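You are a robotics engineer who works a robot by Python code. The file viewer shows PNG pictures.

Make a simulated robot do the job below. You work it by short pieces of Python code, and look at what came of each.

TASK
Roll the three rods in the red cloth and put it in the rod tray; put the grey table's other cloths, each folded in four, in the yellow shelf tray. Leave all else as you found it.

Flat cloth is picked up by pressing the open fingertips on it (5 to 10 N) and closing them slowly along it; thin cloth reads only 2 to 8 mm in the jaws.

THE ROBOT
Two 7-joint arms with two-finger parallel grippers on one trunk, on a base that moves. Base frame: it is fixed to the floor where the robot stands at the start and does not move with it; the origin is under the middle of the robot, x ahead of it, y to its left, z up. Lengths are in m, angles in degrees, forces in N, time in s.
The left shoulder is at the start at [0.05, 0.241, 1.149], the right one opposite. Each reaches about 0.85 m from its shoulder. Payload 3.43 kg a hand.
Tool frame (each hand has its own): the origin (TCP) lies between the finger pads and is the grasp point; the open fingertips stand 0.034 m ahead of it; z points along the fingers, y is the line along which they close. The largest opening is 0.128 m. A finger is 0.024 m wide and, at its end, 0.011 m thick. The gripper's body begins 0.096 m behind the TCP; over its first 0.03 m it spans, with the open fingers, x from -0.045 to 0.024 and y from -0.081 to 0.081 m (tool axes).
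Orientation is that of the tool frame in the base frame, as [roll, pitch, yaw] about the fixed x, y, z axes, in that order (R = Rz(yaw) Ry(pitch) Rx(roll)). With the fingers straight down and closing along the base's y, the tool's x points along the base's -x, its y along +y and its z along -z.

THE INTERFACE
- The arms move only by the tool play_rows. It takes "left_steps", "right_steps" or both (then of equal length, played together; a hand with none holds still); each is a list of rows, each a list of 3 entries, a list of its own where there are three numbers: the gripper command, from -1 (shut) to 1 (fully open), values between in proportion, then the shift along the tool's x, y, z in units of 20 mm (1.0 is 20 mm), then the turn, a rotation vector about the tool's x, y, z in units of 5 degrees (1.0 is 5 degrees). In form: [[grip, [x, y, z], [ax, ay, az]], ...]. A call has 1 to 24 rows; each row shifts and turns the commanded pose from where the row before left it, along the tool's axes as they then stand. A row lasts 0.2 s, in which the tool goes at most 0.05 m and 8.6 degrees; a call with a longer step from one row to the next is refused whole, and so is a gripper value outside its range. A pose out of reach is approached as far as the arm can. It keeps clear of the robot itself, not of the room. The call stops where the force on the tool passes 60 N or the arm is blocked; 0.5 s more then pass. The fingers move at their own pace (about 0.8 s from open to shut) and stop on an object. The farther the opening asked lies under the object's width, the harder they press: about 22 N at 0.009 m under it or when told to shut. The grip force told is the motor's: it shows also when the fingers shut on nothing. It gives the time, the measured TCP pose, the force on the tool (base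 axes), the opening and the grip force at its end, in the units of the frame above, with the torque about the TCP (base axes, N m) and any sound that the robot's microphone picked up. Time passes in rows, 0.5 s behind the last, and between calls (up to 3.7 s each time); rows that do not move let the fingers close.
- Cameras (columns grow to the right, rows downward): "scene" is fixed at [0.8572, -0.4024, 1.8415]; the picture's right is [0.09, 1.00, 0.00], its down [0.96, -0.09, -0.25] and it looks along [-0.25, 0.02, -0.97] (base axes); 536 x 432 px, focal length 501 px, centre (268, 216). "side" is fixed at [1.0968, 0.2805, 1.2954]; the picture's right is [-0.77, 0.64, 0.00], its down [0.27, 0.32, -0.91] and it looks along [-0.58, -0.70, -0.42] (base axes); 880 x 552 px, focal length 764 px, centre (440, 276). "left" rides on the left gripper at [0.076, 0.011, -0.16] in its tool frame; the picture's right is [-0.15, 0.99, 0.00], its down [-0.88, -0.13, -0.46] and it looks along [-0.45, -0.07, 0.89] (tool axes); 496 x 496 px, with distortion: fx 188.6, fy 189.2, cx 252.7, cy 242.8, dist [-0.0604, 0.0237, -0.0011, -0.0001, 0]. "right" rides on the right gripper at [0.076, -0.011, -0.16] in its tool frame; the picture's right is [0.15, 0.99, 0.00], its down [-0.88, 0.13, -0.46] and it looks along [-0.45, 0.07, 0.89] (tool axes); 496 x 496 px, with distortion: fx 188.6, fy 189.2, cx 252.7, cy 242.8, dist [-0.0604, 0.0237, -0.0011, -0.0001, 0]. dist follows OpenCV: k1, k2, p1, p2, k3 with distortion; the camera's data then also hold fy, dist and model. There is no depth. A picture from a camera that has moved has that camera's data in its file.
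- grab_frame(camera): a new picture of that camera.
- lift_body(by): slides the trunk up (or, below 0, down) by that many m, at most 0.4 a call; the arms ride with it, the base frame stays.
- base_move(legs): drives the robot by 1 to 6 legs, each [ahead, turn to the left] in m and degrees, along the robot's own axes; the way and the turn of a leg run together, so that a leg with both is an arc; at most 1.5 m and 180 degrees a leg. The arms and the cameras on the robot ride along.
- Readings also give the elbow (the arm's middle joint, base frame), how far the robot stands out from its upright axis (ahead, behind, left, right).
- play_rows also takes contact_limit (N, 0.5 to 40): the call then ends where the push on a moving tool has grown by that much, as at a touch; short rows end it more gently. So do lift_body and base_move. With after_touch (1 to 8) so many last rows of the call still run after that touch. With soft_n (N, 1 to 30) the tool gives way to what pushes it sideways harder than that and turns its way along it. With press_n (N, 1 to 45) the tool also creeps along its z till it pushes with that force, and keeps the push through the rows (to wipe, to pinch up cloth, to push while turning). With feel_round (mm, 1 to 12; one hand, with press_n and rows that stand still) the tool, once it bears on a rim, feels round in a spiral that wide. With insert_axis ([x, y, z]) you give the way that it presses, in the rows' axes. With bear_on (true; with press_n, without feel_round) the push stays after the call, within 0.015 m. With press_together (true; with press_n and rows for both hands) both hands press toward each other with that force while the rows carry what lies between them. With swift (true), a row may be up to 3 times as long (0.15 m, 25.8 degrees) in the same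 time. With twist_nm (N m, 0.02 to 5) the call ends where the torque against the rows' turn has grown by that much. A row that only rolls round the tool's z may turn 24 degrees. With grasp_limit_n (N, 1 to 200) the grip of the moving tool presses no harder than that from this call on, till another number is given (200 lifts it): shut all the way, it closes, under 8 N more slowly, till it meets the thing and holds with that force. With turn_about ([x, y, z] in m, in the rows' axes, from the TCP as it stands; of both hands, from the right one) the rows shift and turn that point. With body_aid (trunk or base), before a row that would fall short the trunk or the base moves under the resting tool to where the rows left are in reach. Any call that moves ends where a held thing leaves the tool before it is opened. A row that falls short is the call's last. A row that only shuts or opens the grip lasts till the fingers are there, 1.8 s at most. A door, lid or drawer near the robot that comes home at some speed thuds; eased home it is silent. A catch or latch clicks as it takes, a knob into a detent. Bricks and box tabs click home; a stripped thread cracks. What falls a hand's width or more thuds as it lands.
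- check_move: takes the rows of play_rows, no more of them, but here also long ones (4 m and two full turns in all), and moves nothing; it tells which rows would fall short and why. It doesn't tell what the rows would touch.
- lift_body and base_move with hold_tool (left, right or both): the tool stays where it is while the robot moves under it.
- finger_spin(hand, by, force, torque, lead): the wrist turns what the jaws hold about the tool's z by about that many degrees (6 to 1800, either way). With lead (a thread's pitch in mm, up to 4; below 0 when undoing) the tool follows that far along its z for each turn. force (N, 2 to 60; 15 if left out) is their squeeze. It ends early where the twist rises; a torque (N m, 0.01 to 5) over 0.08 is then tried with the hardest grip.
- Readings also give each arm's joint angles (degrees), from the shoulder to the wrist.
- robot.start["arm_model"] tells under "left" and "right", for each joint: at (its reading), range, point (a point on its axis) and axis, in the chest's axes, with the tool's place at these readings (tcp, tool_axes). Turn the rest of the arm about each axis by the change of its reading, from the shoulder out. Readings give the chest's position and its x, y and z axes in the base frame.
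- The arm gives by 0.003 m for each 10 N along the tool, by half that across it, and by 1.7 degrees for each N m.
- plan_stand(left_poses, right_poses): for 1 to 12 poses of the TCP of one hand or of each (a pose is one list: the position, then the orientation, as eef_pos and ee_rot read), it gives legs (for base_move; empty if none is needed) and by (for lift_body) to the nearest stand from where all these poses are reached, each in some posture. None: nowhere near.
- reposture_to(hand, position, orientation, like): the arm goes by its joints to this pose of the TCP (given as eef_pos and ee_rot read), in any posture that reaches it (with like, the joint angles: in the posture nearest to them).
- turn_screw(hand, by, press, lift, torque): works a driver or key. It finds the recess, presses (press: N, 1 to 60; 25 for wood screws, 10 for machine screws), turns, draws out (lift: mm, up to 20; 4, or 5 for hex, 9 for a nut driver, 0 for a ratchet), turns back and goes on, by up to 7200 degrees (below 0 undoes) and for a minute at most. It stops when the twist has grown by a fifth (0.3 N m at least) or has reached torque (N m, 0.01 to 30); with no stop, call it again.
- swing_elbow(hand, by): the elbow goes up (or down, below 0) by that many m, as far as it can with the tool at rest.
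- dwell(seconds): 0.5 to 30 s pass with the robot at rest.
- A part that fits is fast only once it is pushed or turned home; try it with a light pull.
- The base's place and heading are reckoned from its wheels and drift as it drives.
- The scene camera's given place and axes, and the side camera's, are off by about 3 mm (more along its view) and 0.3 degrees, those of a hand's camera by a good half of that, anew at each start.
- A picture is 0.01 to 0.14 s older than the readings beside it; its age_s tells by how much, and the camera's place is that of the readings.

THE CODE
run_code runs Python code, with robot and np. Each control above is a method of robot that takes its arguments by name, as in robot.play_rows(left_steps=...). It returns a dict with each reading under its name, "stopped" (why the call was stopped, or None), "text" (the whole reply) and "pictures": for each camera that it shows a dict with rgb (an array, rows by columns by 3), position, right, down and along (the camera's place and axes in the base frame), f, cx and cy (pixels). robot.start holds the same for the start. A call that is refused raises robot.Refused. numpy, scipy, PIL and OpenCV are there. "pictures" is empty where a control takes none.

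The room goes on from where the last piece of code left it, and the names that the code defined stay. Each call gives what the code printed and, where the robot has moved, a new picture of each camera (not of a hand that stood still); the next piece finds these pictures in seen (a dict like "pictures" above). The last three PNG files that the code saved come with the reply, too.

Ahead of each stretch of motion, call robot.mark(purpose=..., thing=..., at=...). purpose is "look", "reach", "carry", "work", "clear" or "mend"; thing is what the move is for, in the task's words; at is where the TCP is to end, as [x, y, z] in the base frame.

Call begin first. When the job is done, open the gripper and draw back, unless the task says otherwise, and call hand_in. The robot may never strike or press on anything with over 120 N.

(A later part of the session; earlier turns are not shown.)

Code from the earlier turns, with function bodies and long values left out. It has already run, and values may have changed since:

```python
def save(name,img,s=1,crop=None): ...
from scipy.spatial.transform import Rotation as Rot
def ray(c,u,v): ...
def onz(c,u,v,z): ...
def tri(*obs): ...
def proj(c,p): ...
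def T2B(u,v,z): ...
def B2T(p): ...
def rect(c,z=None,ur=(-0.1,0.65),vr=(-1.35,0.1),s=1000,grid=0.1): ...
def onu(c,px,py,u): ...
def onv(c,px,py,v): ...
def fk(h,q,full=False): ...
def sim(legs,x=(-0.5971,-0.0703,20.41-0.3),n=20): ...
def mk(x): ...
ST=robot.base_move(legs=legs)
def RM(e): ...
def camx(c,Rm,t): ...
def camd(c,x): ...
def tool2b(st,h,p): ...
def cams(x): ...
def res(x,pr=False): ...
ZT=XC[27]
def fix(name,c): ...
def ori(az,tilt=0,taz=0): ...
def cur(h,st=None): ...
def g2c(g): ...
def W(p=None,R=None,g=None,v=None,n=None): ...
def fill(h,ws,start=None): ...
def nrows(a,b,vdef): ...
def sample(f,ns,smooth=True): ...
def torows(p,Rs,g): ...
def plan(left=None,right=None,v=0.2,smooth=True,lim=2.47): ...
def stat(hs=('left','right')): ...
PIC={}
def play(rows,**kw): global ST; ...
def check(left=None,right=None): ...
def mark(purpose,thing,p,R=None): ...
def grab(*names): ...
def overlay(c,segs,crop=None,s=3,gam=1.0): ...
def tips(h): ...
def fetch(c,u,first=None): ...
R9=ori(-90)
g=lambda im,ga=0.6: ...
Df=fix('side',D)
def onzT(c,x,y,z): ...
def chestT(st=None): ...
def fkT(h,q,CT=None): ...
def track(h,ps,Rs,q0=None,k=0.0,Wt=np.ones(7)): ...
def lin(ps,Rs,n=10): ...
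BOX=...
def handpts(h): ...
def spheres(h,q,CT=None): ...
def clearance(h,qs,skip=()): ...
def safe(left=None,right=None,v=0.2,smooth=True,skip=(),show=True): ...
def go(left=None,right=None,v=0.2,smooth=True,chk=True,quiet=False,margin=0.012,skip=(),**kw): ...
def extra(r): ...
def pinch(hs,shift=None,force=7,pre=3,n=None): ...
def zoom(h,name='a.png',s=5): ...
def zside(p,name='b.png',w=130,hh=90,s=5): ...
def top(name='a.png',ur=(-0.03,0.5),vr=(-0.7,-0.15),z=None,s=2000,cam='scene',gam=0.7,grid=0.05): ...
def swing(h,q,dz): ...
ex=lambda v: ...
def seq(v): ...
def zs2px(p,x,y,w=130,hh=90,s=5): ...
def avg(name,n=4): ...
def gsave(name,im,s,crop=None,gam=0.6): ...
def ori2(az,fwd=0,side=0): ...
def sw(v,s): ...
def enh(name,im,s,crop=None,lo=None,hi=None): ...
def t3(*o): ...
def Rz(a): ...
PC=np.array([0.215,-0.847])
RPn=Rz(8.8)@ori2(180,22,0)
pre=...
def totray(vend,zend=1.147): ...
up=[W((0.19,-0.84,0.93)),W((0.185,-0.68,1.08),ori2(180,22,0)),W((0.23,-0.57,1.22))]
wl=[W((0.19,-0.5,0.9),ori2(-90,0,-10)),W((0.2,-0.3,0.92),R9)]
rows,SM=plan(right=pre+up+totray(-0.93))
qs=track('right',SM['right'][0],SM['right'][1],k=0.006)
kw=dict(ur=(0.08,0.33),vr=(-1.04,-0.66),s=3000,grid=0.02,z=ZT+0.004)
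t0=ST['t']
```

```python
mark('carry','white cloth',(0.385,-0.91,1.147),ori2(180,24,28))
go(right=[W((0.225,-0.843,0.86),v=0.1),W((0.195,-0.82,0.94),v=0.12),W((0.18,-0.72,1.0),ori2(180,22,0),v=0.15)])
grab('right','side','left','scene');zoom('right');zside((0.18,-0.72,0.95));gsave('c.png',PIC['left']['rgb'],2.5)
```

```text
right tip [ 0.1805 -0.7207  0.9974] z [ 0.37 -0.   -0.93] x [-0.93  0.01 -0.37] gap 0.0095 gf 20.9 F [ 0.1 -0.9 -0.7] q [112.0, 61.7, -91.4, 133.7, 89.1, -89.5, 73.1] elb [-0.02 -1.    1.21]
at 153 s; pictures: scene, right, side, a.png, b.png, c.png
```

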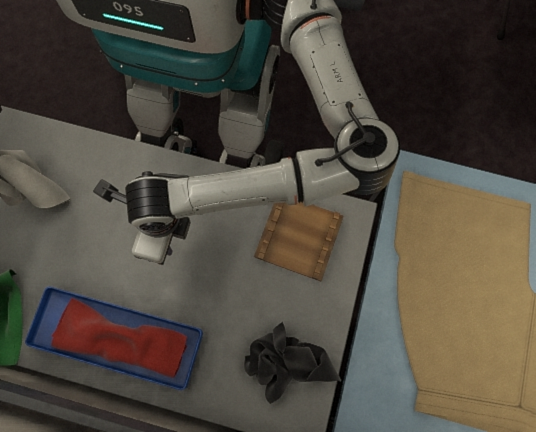

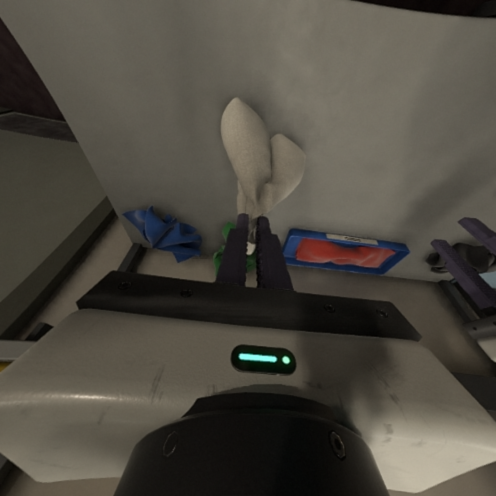

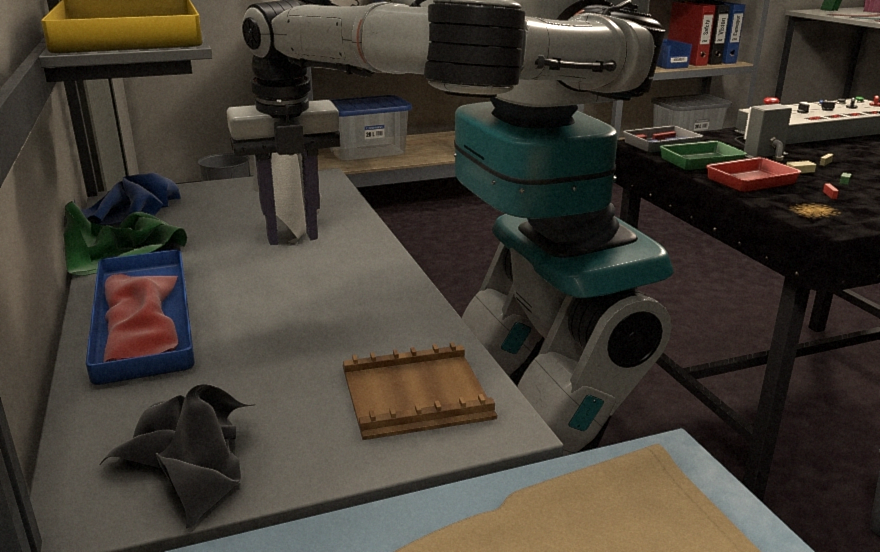

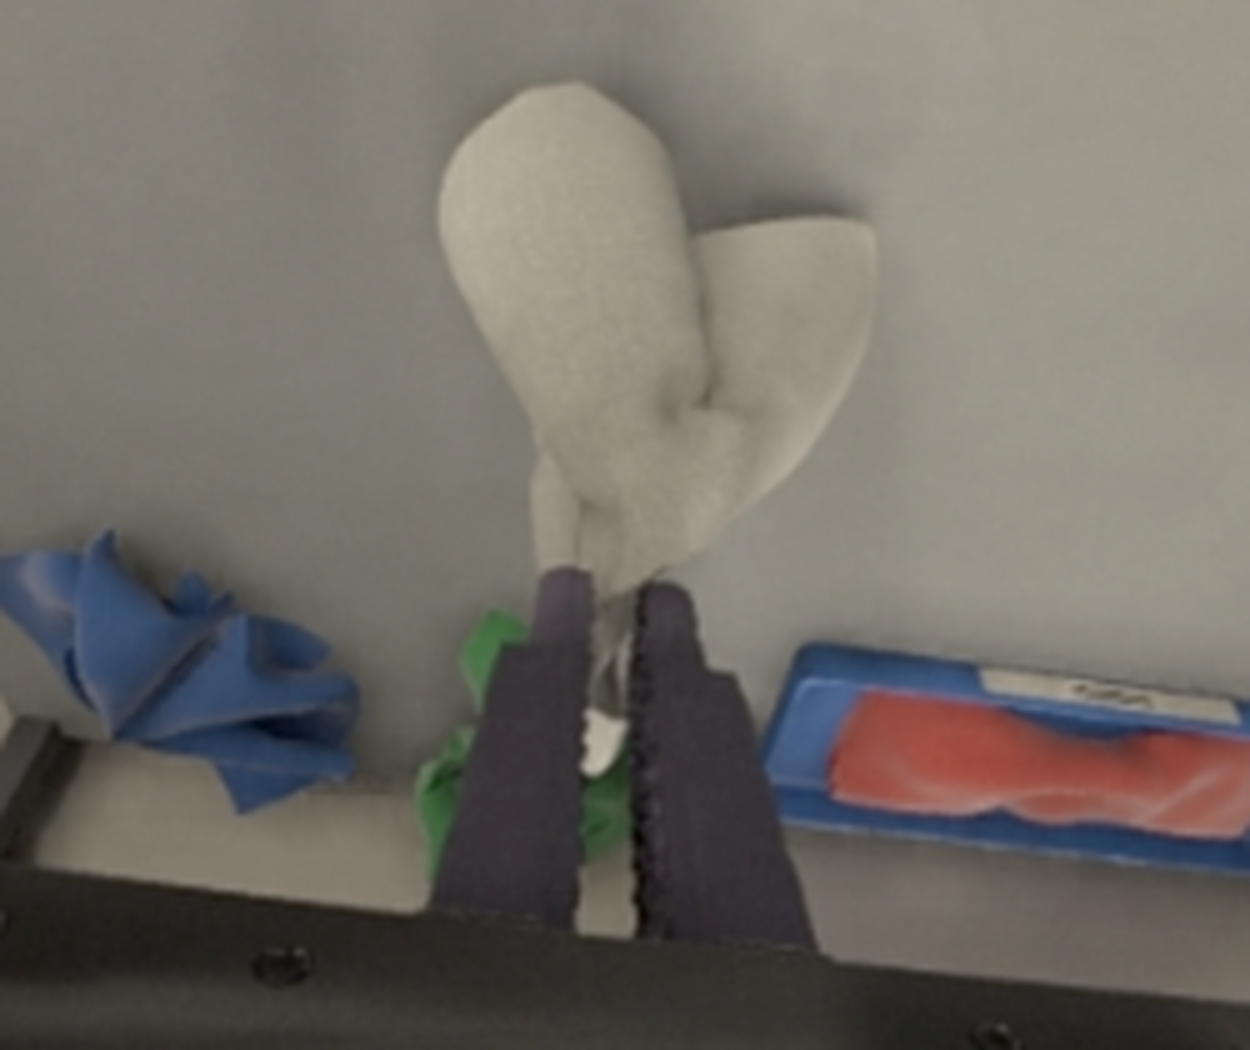

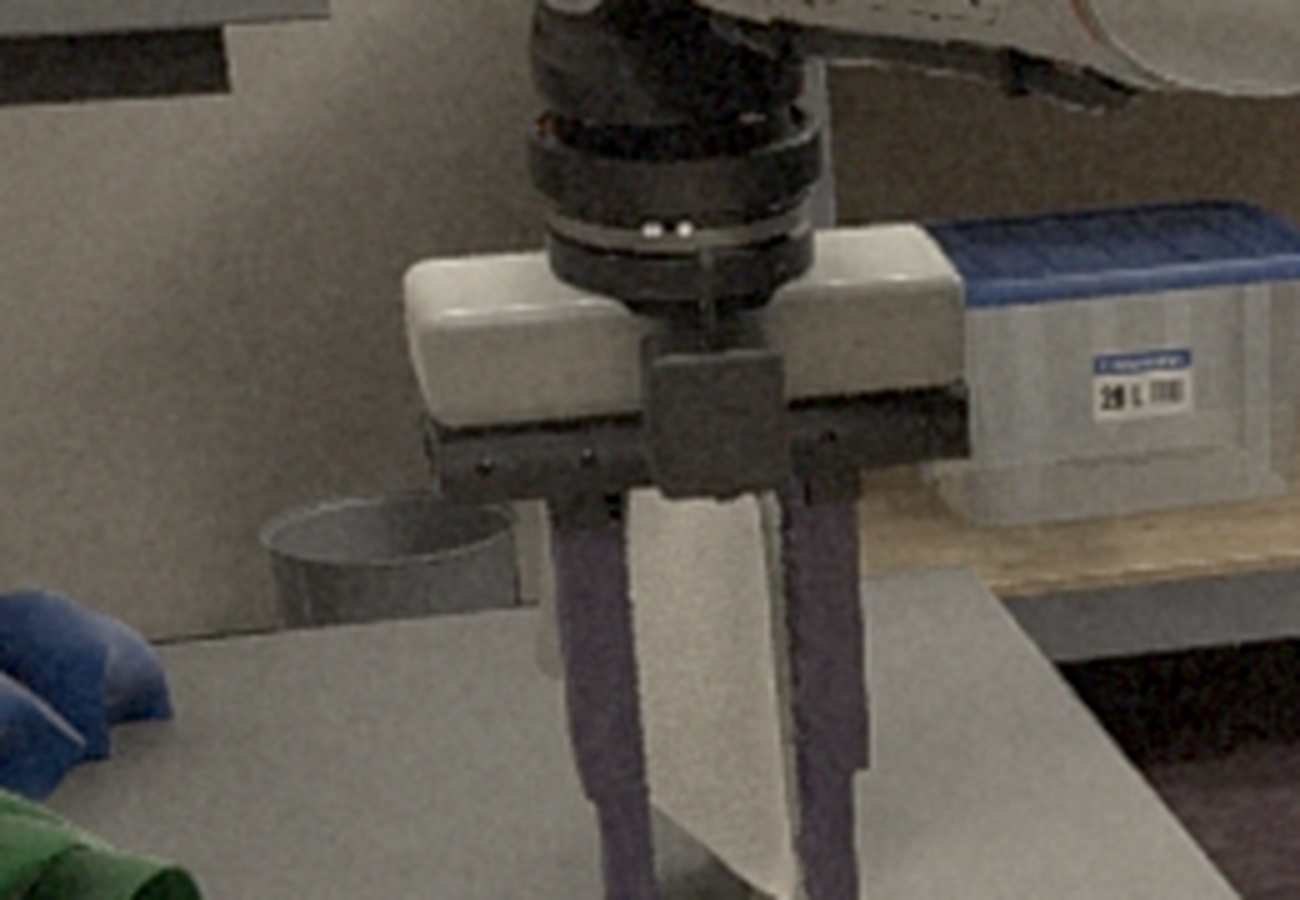

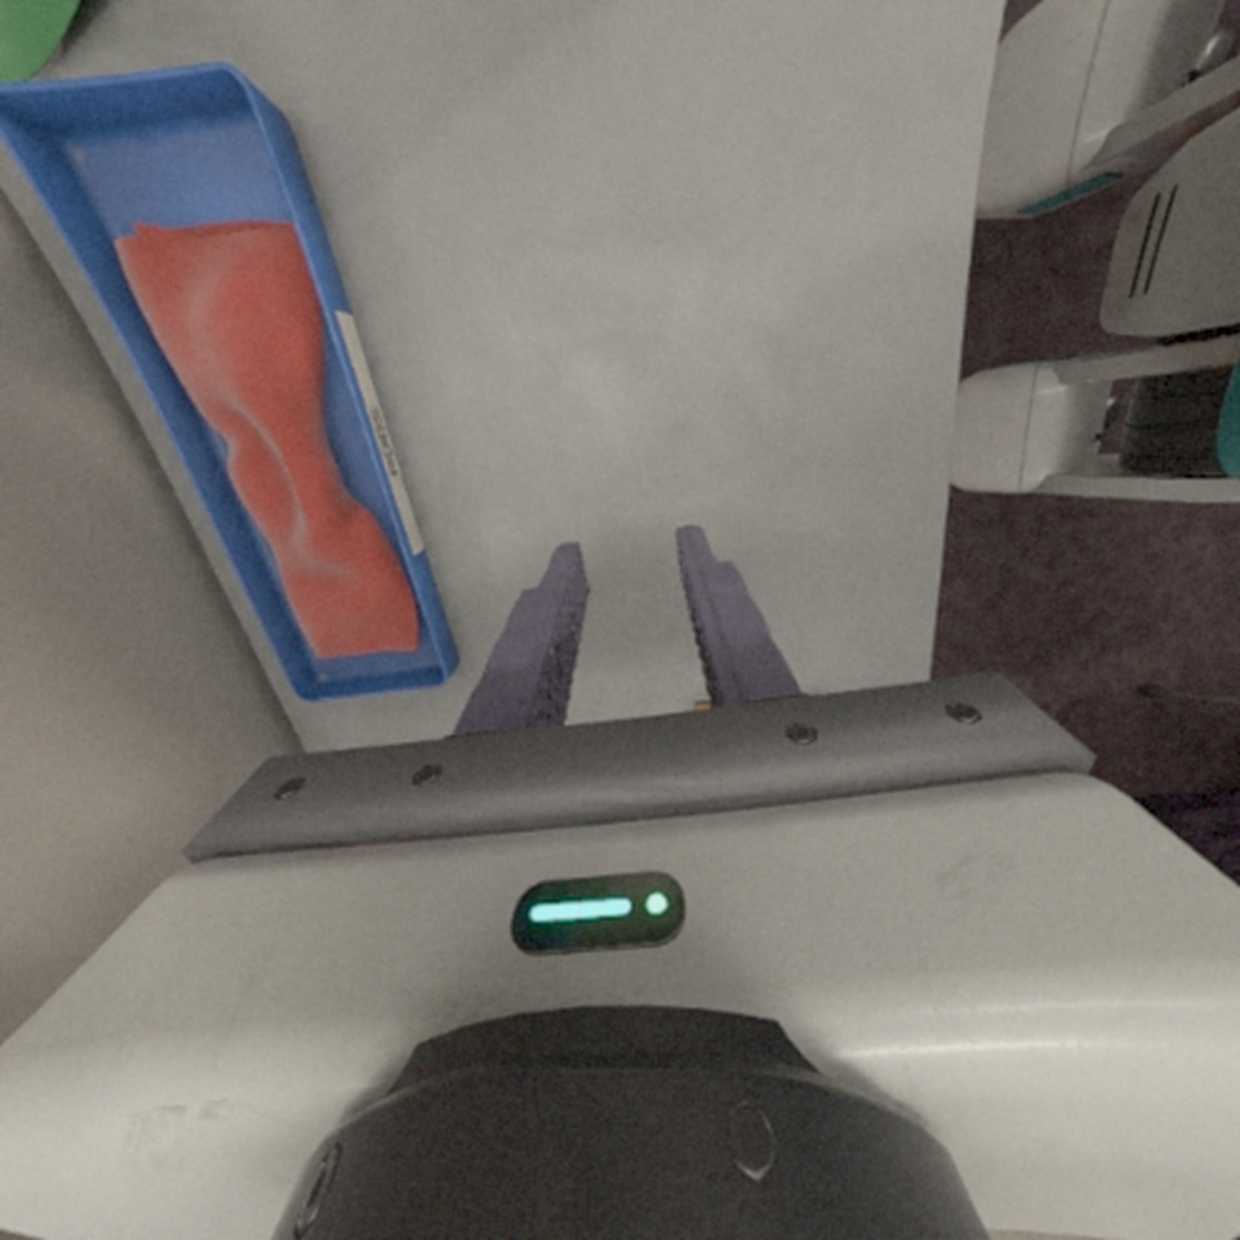

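```python
go(right=[W((0.185,-0.58,1.03),ori2(180,22,0),v=0.12)],left=[W((0.10,-0.20,0.90),R9)])
avg('side',2);avg('scene',2);zoom('right');zside((0.18,-0.58,0.96));gsave('c.png',PIC['scene']['rgb'],6,(0,100,200,280))
```

```text
left tip [ 0.1    -0.2     0.8993] z [ 0.   -0.01 -1.  ] x [-0.   -1.    0.01] gap 0.0403 gf 0.0 F [ 0.3  0.1 -1.3] q [101.8, 74.1, -98.7, 130.8, -85.8, 89.5, -34.5] elb [-0.09  0.04  1.17]
right tip [ 0.1853 -0.58    1.0303] z [ 0.37  0.   -0.93] x [-0.93  0.   -0.37] gap 0.0095 gf 21.2 F [-0.1  0.8 -0.6] q [115.7, 31.6, -89.5, 121.3, 94.3, -90.6, 90.5] elb [ 0.07 -0.88  1.27]
at 157 s; pictures: scene, right, left, side, a.png, b.png, c.png
```

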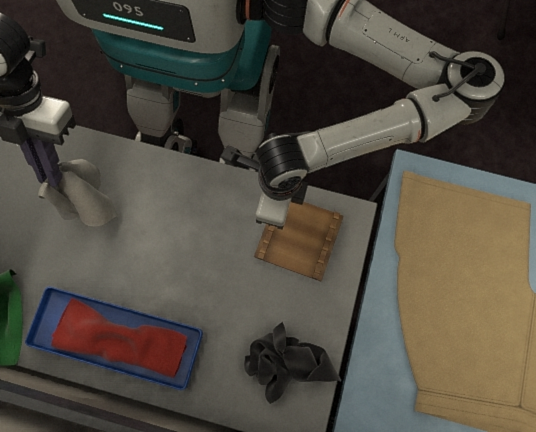

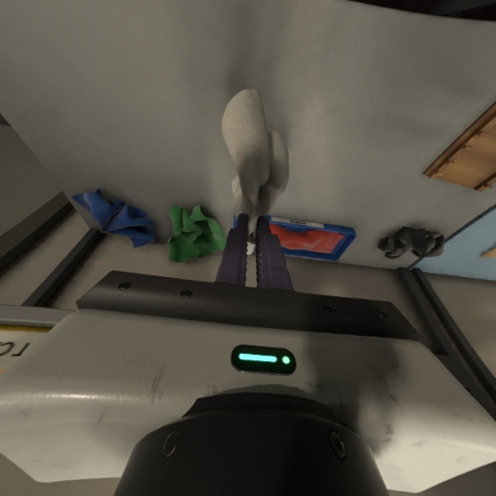

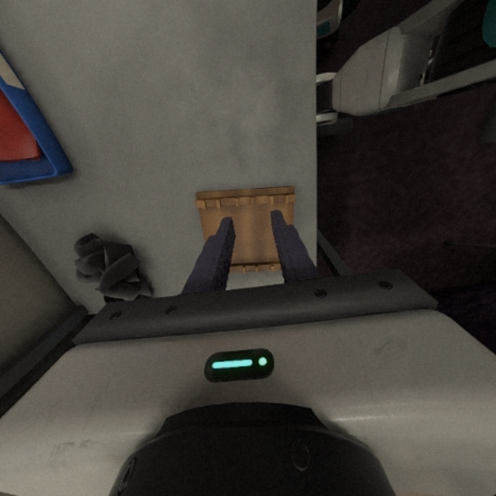

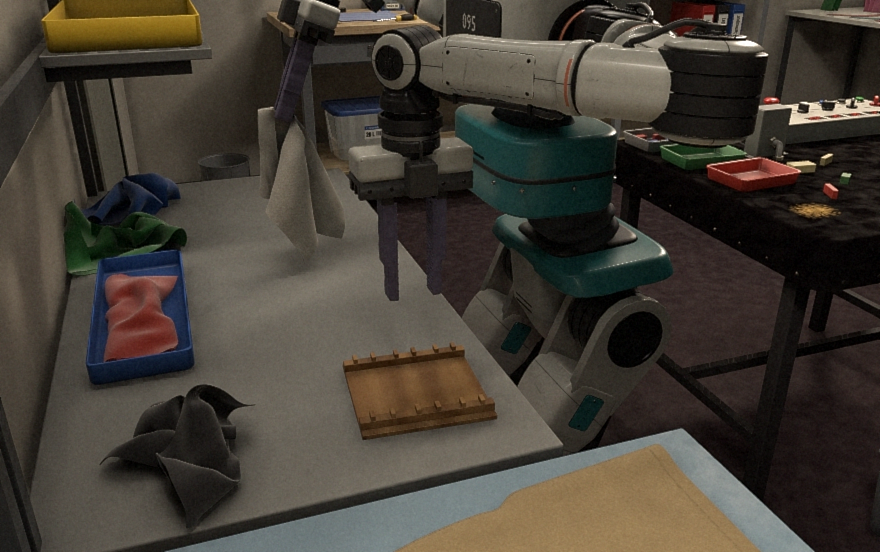

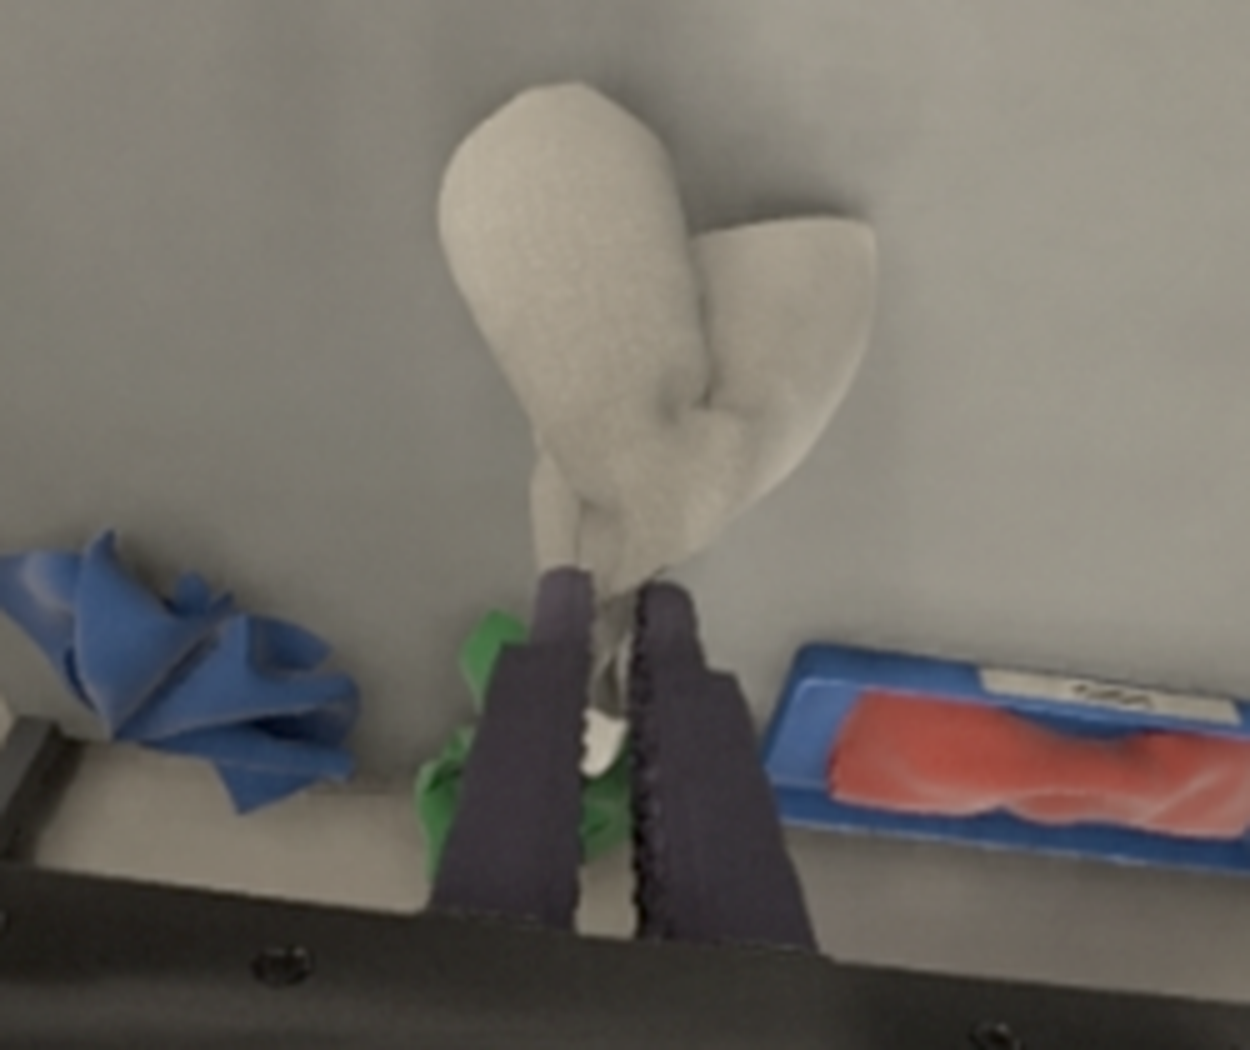

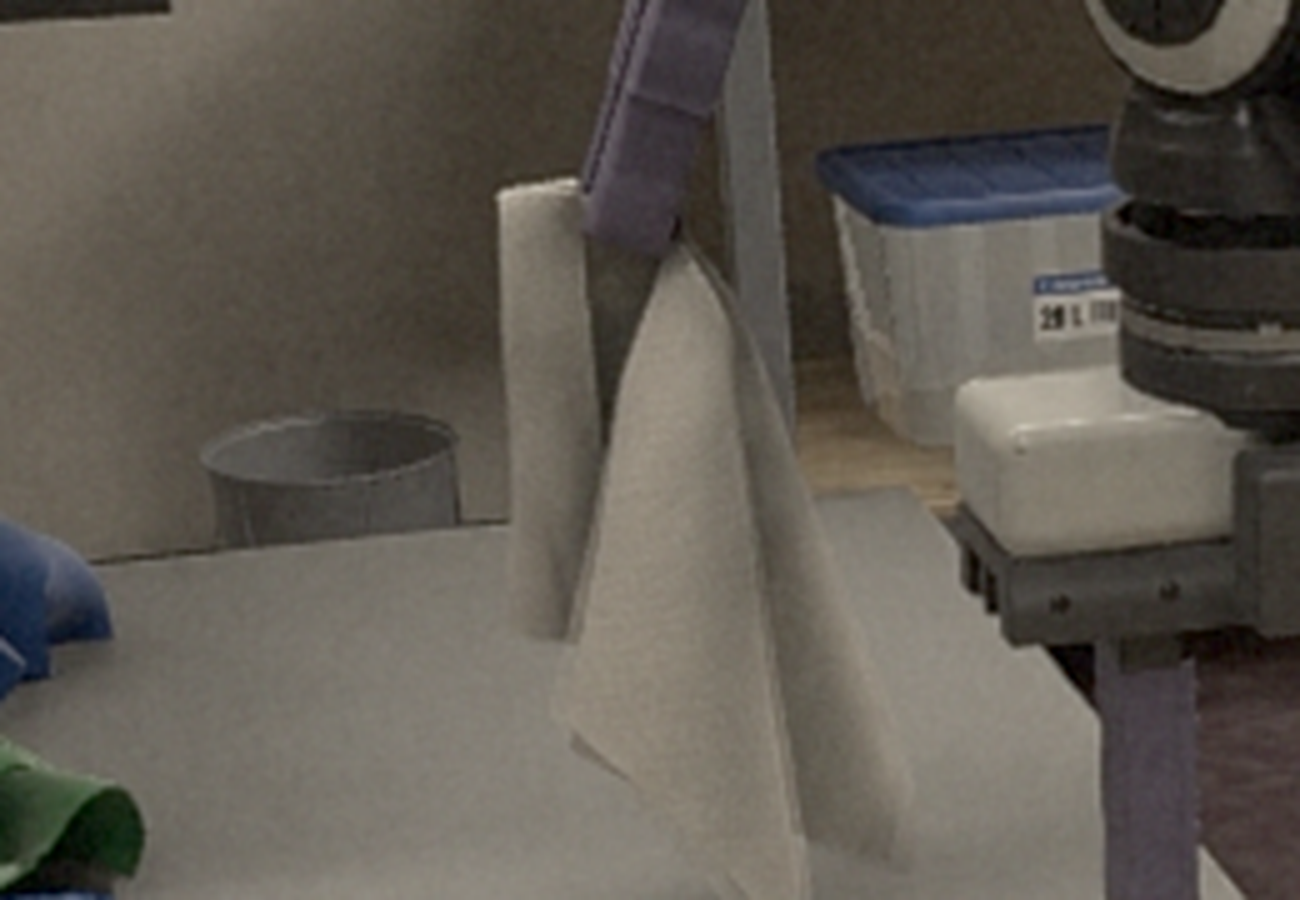

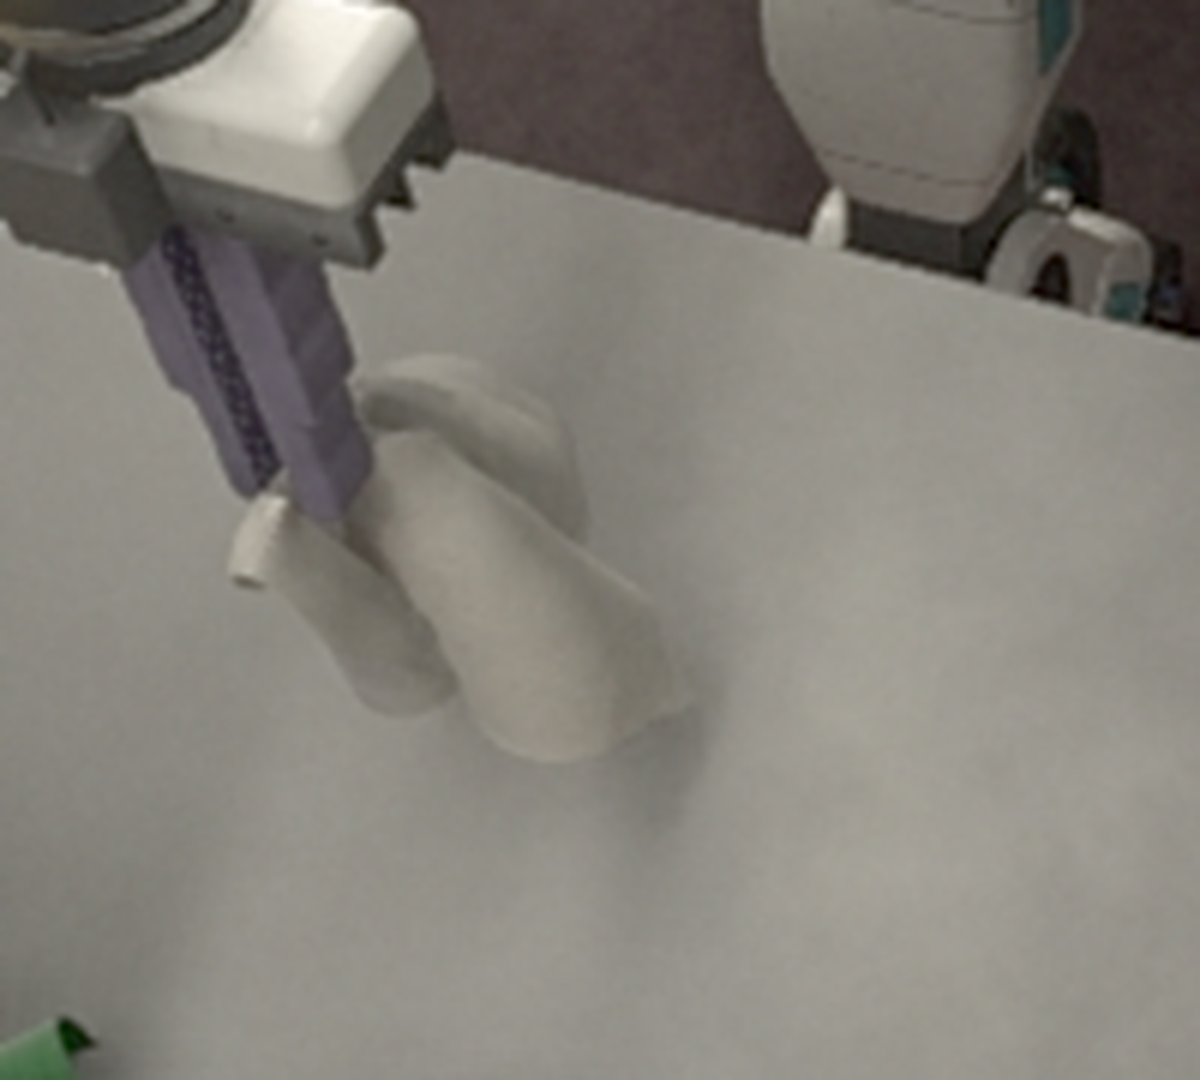

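```python
gsave('a.png',avg('right',6),8,(195,80,325,260),0.9);gsave('b.png',avg('side',6),7,(240,90,370,260),0.8);gsave('c.png',avg('scene',6),11,(25,145,130,235),0.9)
```

```text
at 160 s; pictures: a.png, b.png, c.png
```

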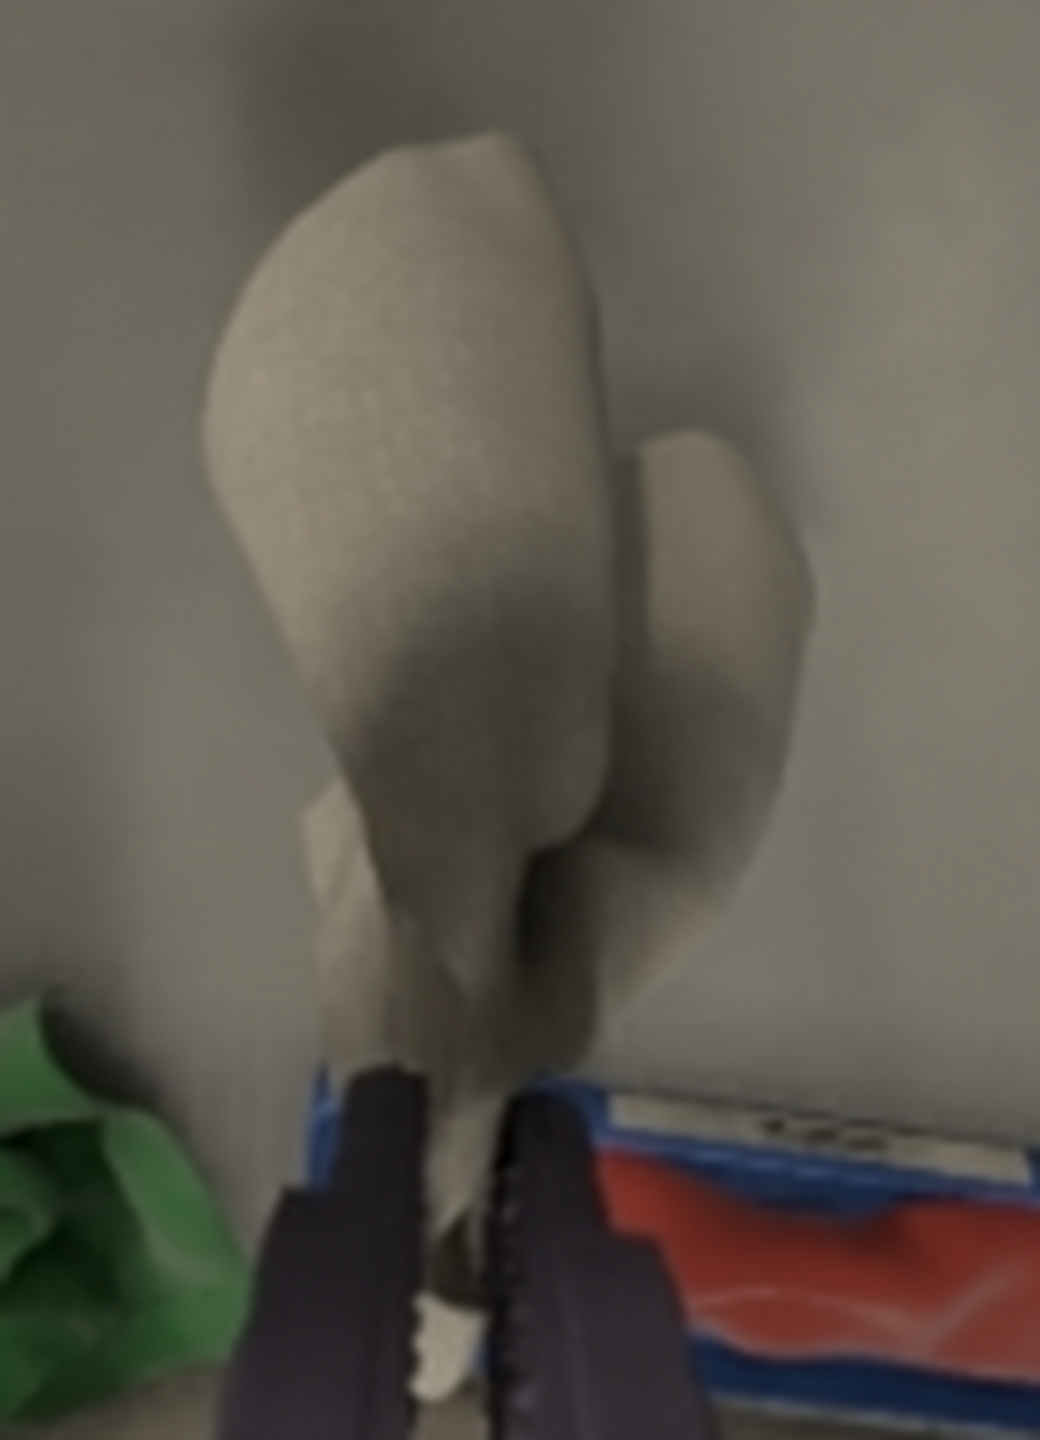

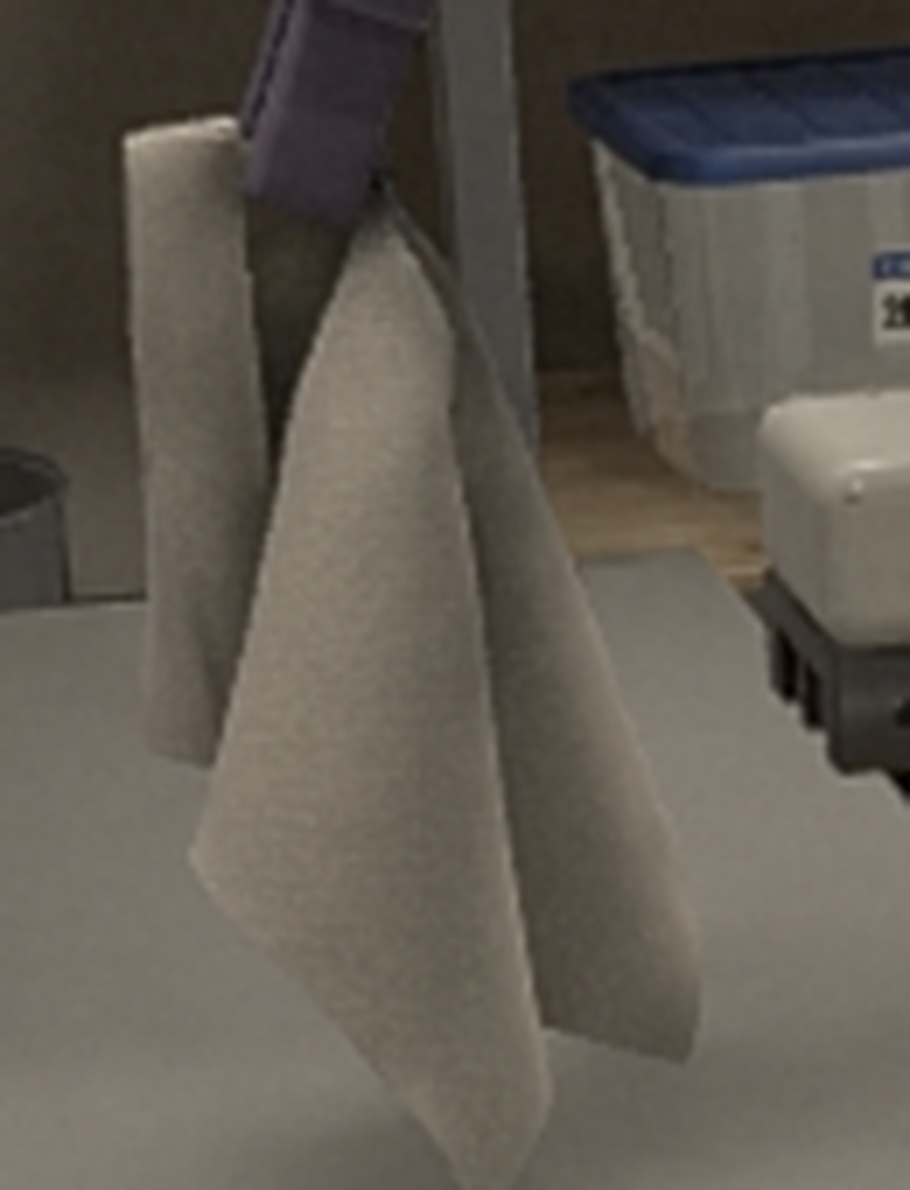

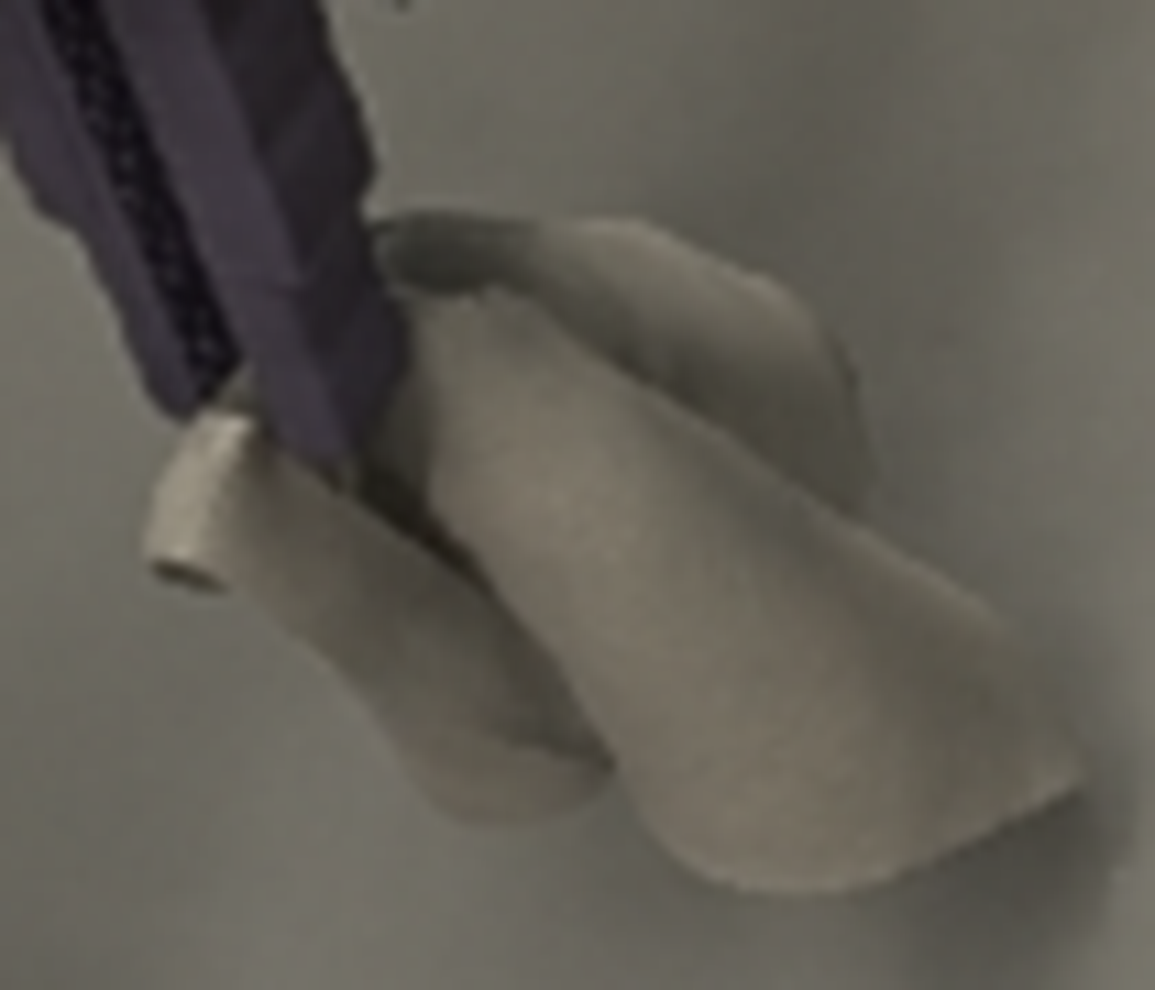

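```python
print('Ltip',t3(('scene',25+1085/11,145+772/11),('side',240+490/7,90+1197/7)))
print('Rtip',t3(('right',195+495/8,80+133/8),('side',240+688/7,90+1062/7)))
print('Ltip2',t3(('scene',25+1085/11,145+772/11),('right',195+690/8,80+430/8)))
print('kink',t3(('scene',25+470/11,145+292/11),('right',195+590/8,80+835/8)))
print('ridge far',t3(('scene',25+170/11,145+570/11),('side',240+128/7,90+140/7)))
print('Lbulge',t3(('scene',25+790/11,145+890/11),('side',240+192/7,90+857/7)))
```

```text
Ltip (array([ 0.1727, -0.5129,  0.8191]), np.float64(0.0025))
Rtip (array([ 0.1093, -0.5936,  0.8123]), np.float64(0.001))
Ltip2 (array([ 0.169 , -0.5336,  0.7682]), np.float64(0.0037))
kink (array([ 0.1544, -0.5699,  0.998 ]), np.float64(0.003))
ridge far (array([ 0.2193, -0.5779,  1.0432]), np.float64(0.0007))
Lbulge (array([ 0.2243, -0.5269,  0.9011]), np.float64(0.0013))
at 160 s; pictures: none, as the robot has not moved
```

```python
stat()
grab('scene','side','left','right')
from PIL import Image
Image.fromarray(PIC['side']['rgb']).save('side.png')
Image.fromarray(PIC['scene']['rgb']).resize((1072,864)).save('scene.png')
Image.fromarray(PIC['left']['rgb']).resize((992,992)).save('left.png')
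```

```text
left tip [ 0.1    -0.2     0.8993] z [ 0.   -0.01 -1.  ] x [-0.   -1.    0.01] gap 0.0403 gf 0.0 F [ 0.3  0.1 -1.3] q [101.8, 74.1, -98.7, 130.8, -85.8, 89.5, -34.5] elb [-0.09  0.04  1.17]
right tip [ 0.1853 -0.58    1.0303] z [ 0.37  0.   -0.93] x [-0.93  0.   -0.37] gap 0.0095 gf 21.2 F [-0.1  0.8 -0.6] q [115.7, 31.6, -89.5, 121.3, 94.3, -90.6, 90.5] elb [ 0.07 -0.88  1.27]
at 160 s; pictures: side.png, scene.png, left.png
```

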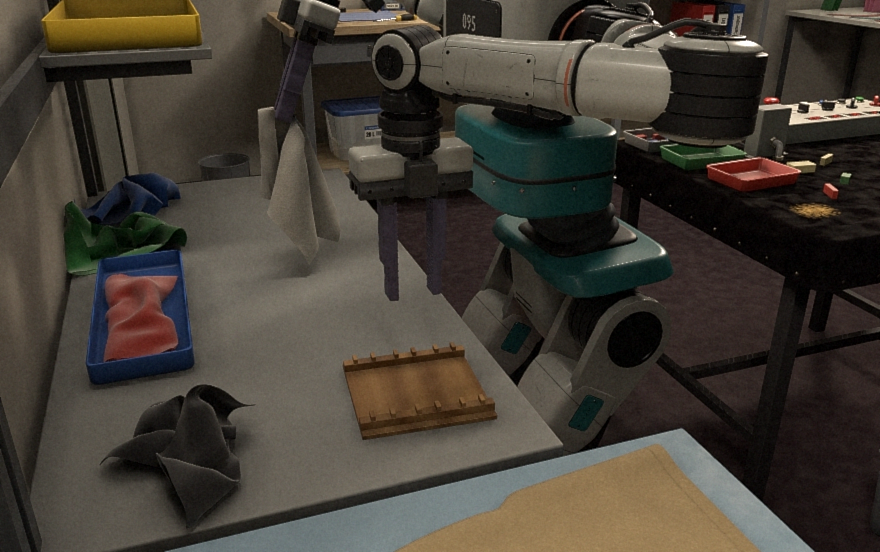

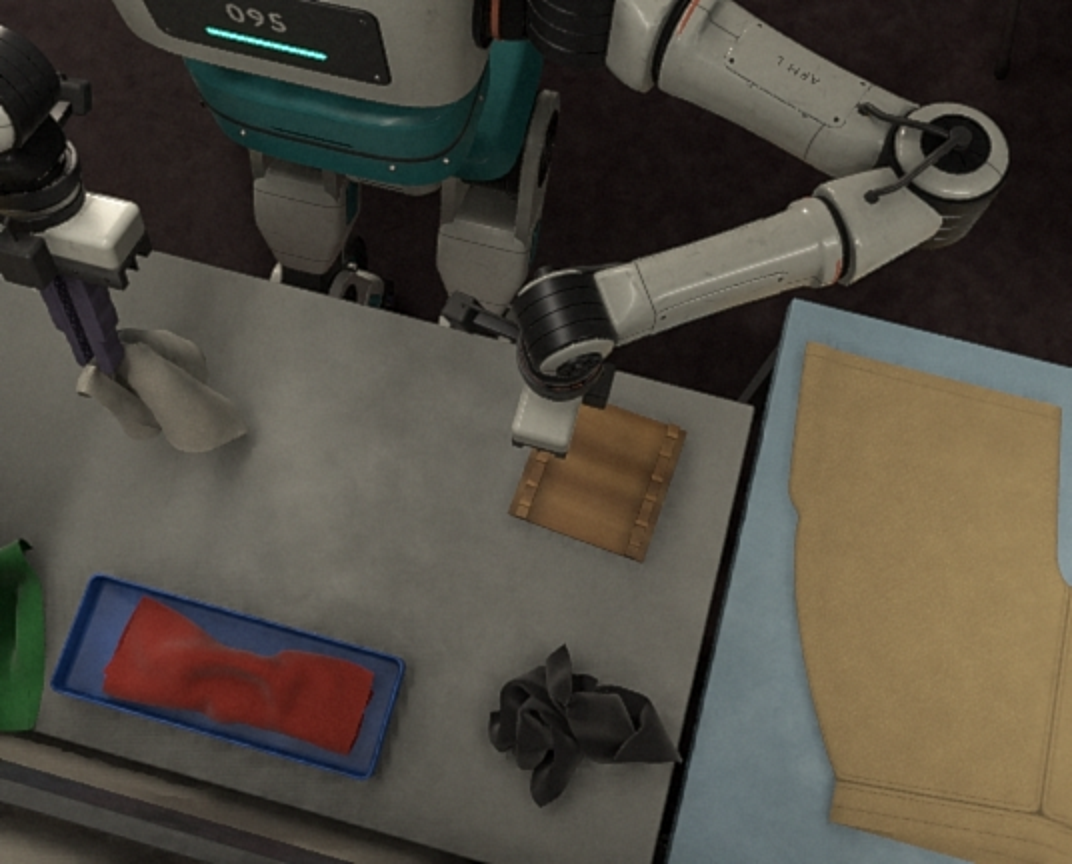

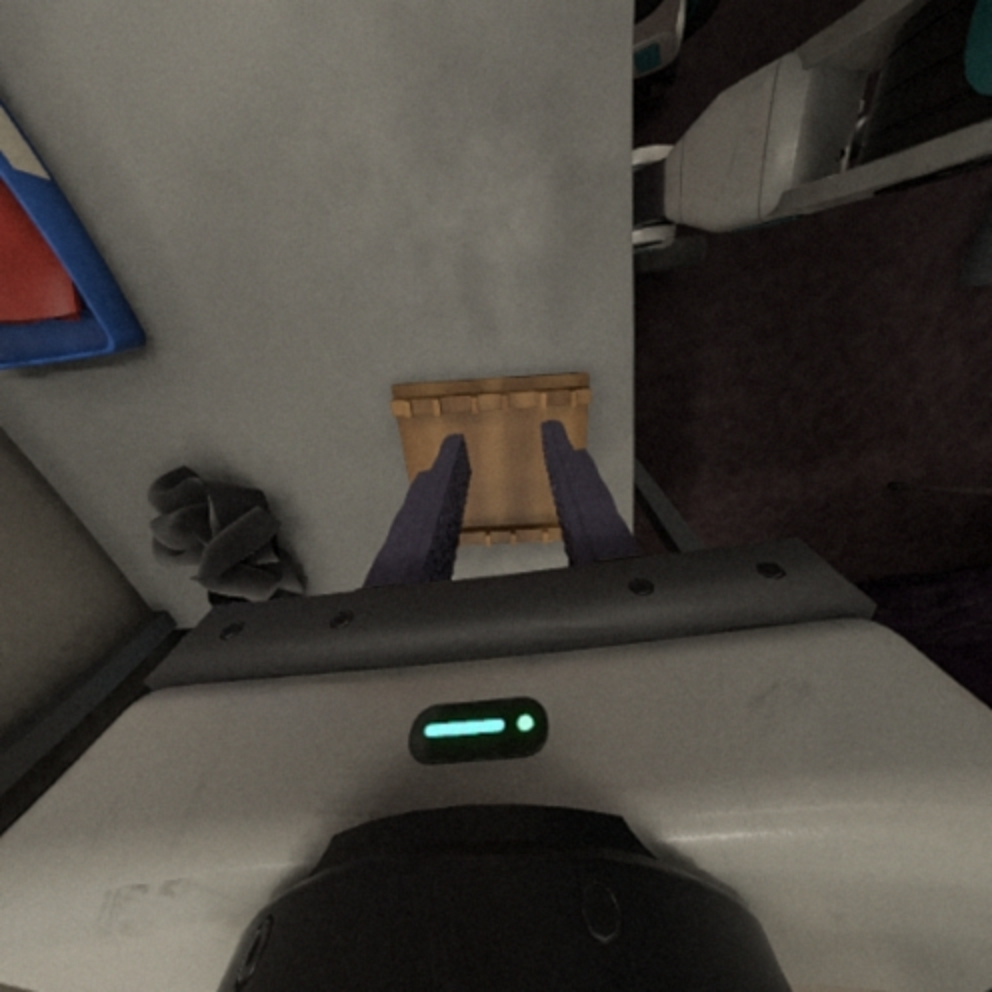

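```python
a=avg('side',6);gsave('a.png',a,5,(210,70,390,290),0.7)
a=avg('scene',6);gsave('b.png',a,7,(10,130,150,250),0.7)
a=avg('right',6);gsave('c.png',a,3.5,(110,80,400,340),0.7)
print(BOX)
```

```text
{'shelf': ((0.271, -1.06, 1.11), (0.52, -0.632, 1.127)), 'bracket': ((0.3, -0.68, 1.088), (0.52, -0.64, 1.112)), 'bracket2': ((0.3, -1.06, 1.088), (0.52, -0.95, 1.112)), 'rail': ((0.5, -1.1, 1.05), (0.55, 0.1, 1.13)), 'wall': ((0.522, -2, 0), (0.7, 1, 2.5)), 'post': ((0.49, -1.07, 0.79), (0.53, -1.03, 1.6)), 'postL': ((0.49, -0.03, 0.79), (0.53, 0.08, 1.6)), 'table': ((0, -1.06, 0.76), (0.52, 0, 0.7975)), 'yfront': ((0.281, -0.99, 1.125), (0.287, -0.645, 1.178)), 'yback': ((0.491, -0.99, 1.125), (0.497, -0.645, 1.178)), 'yleft': ((0.281, -0.651, 1.125), (0.497, -0.645, 1.178)), 'yright': ((0.281, -0.99, 1.125), (0.497, -0.97, 1.178))}
at 160 s; pictures: a.png, b.png, c.png
```

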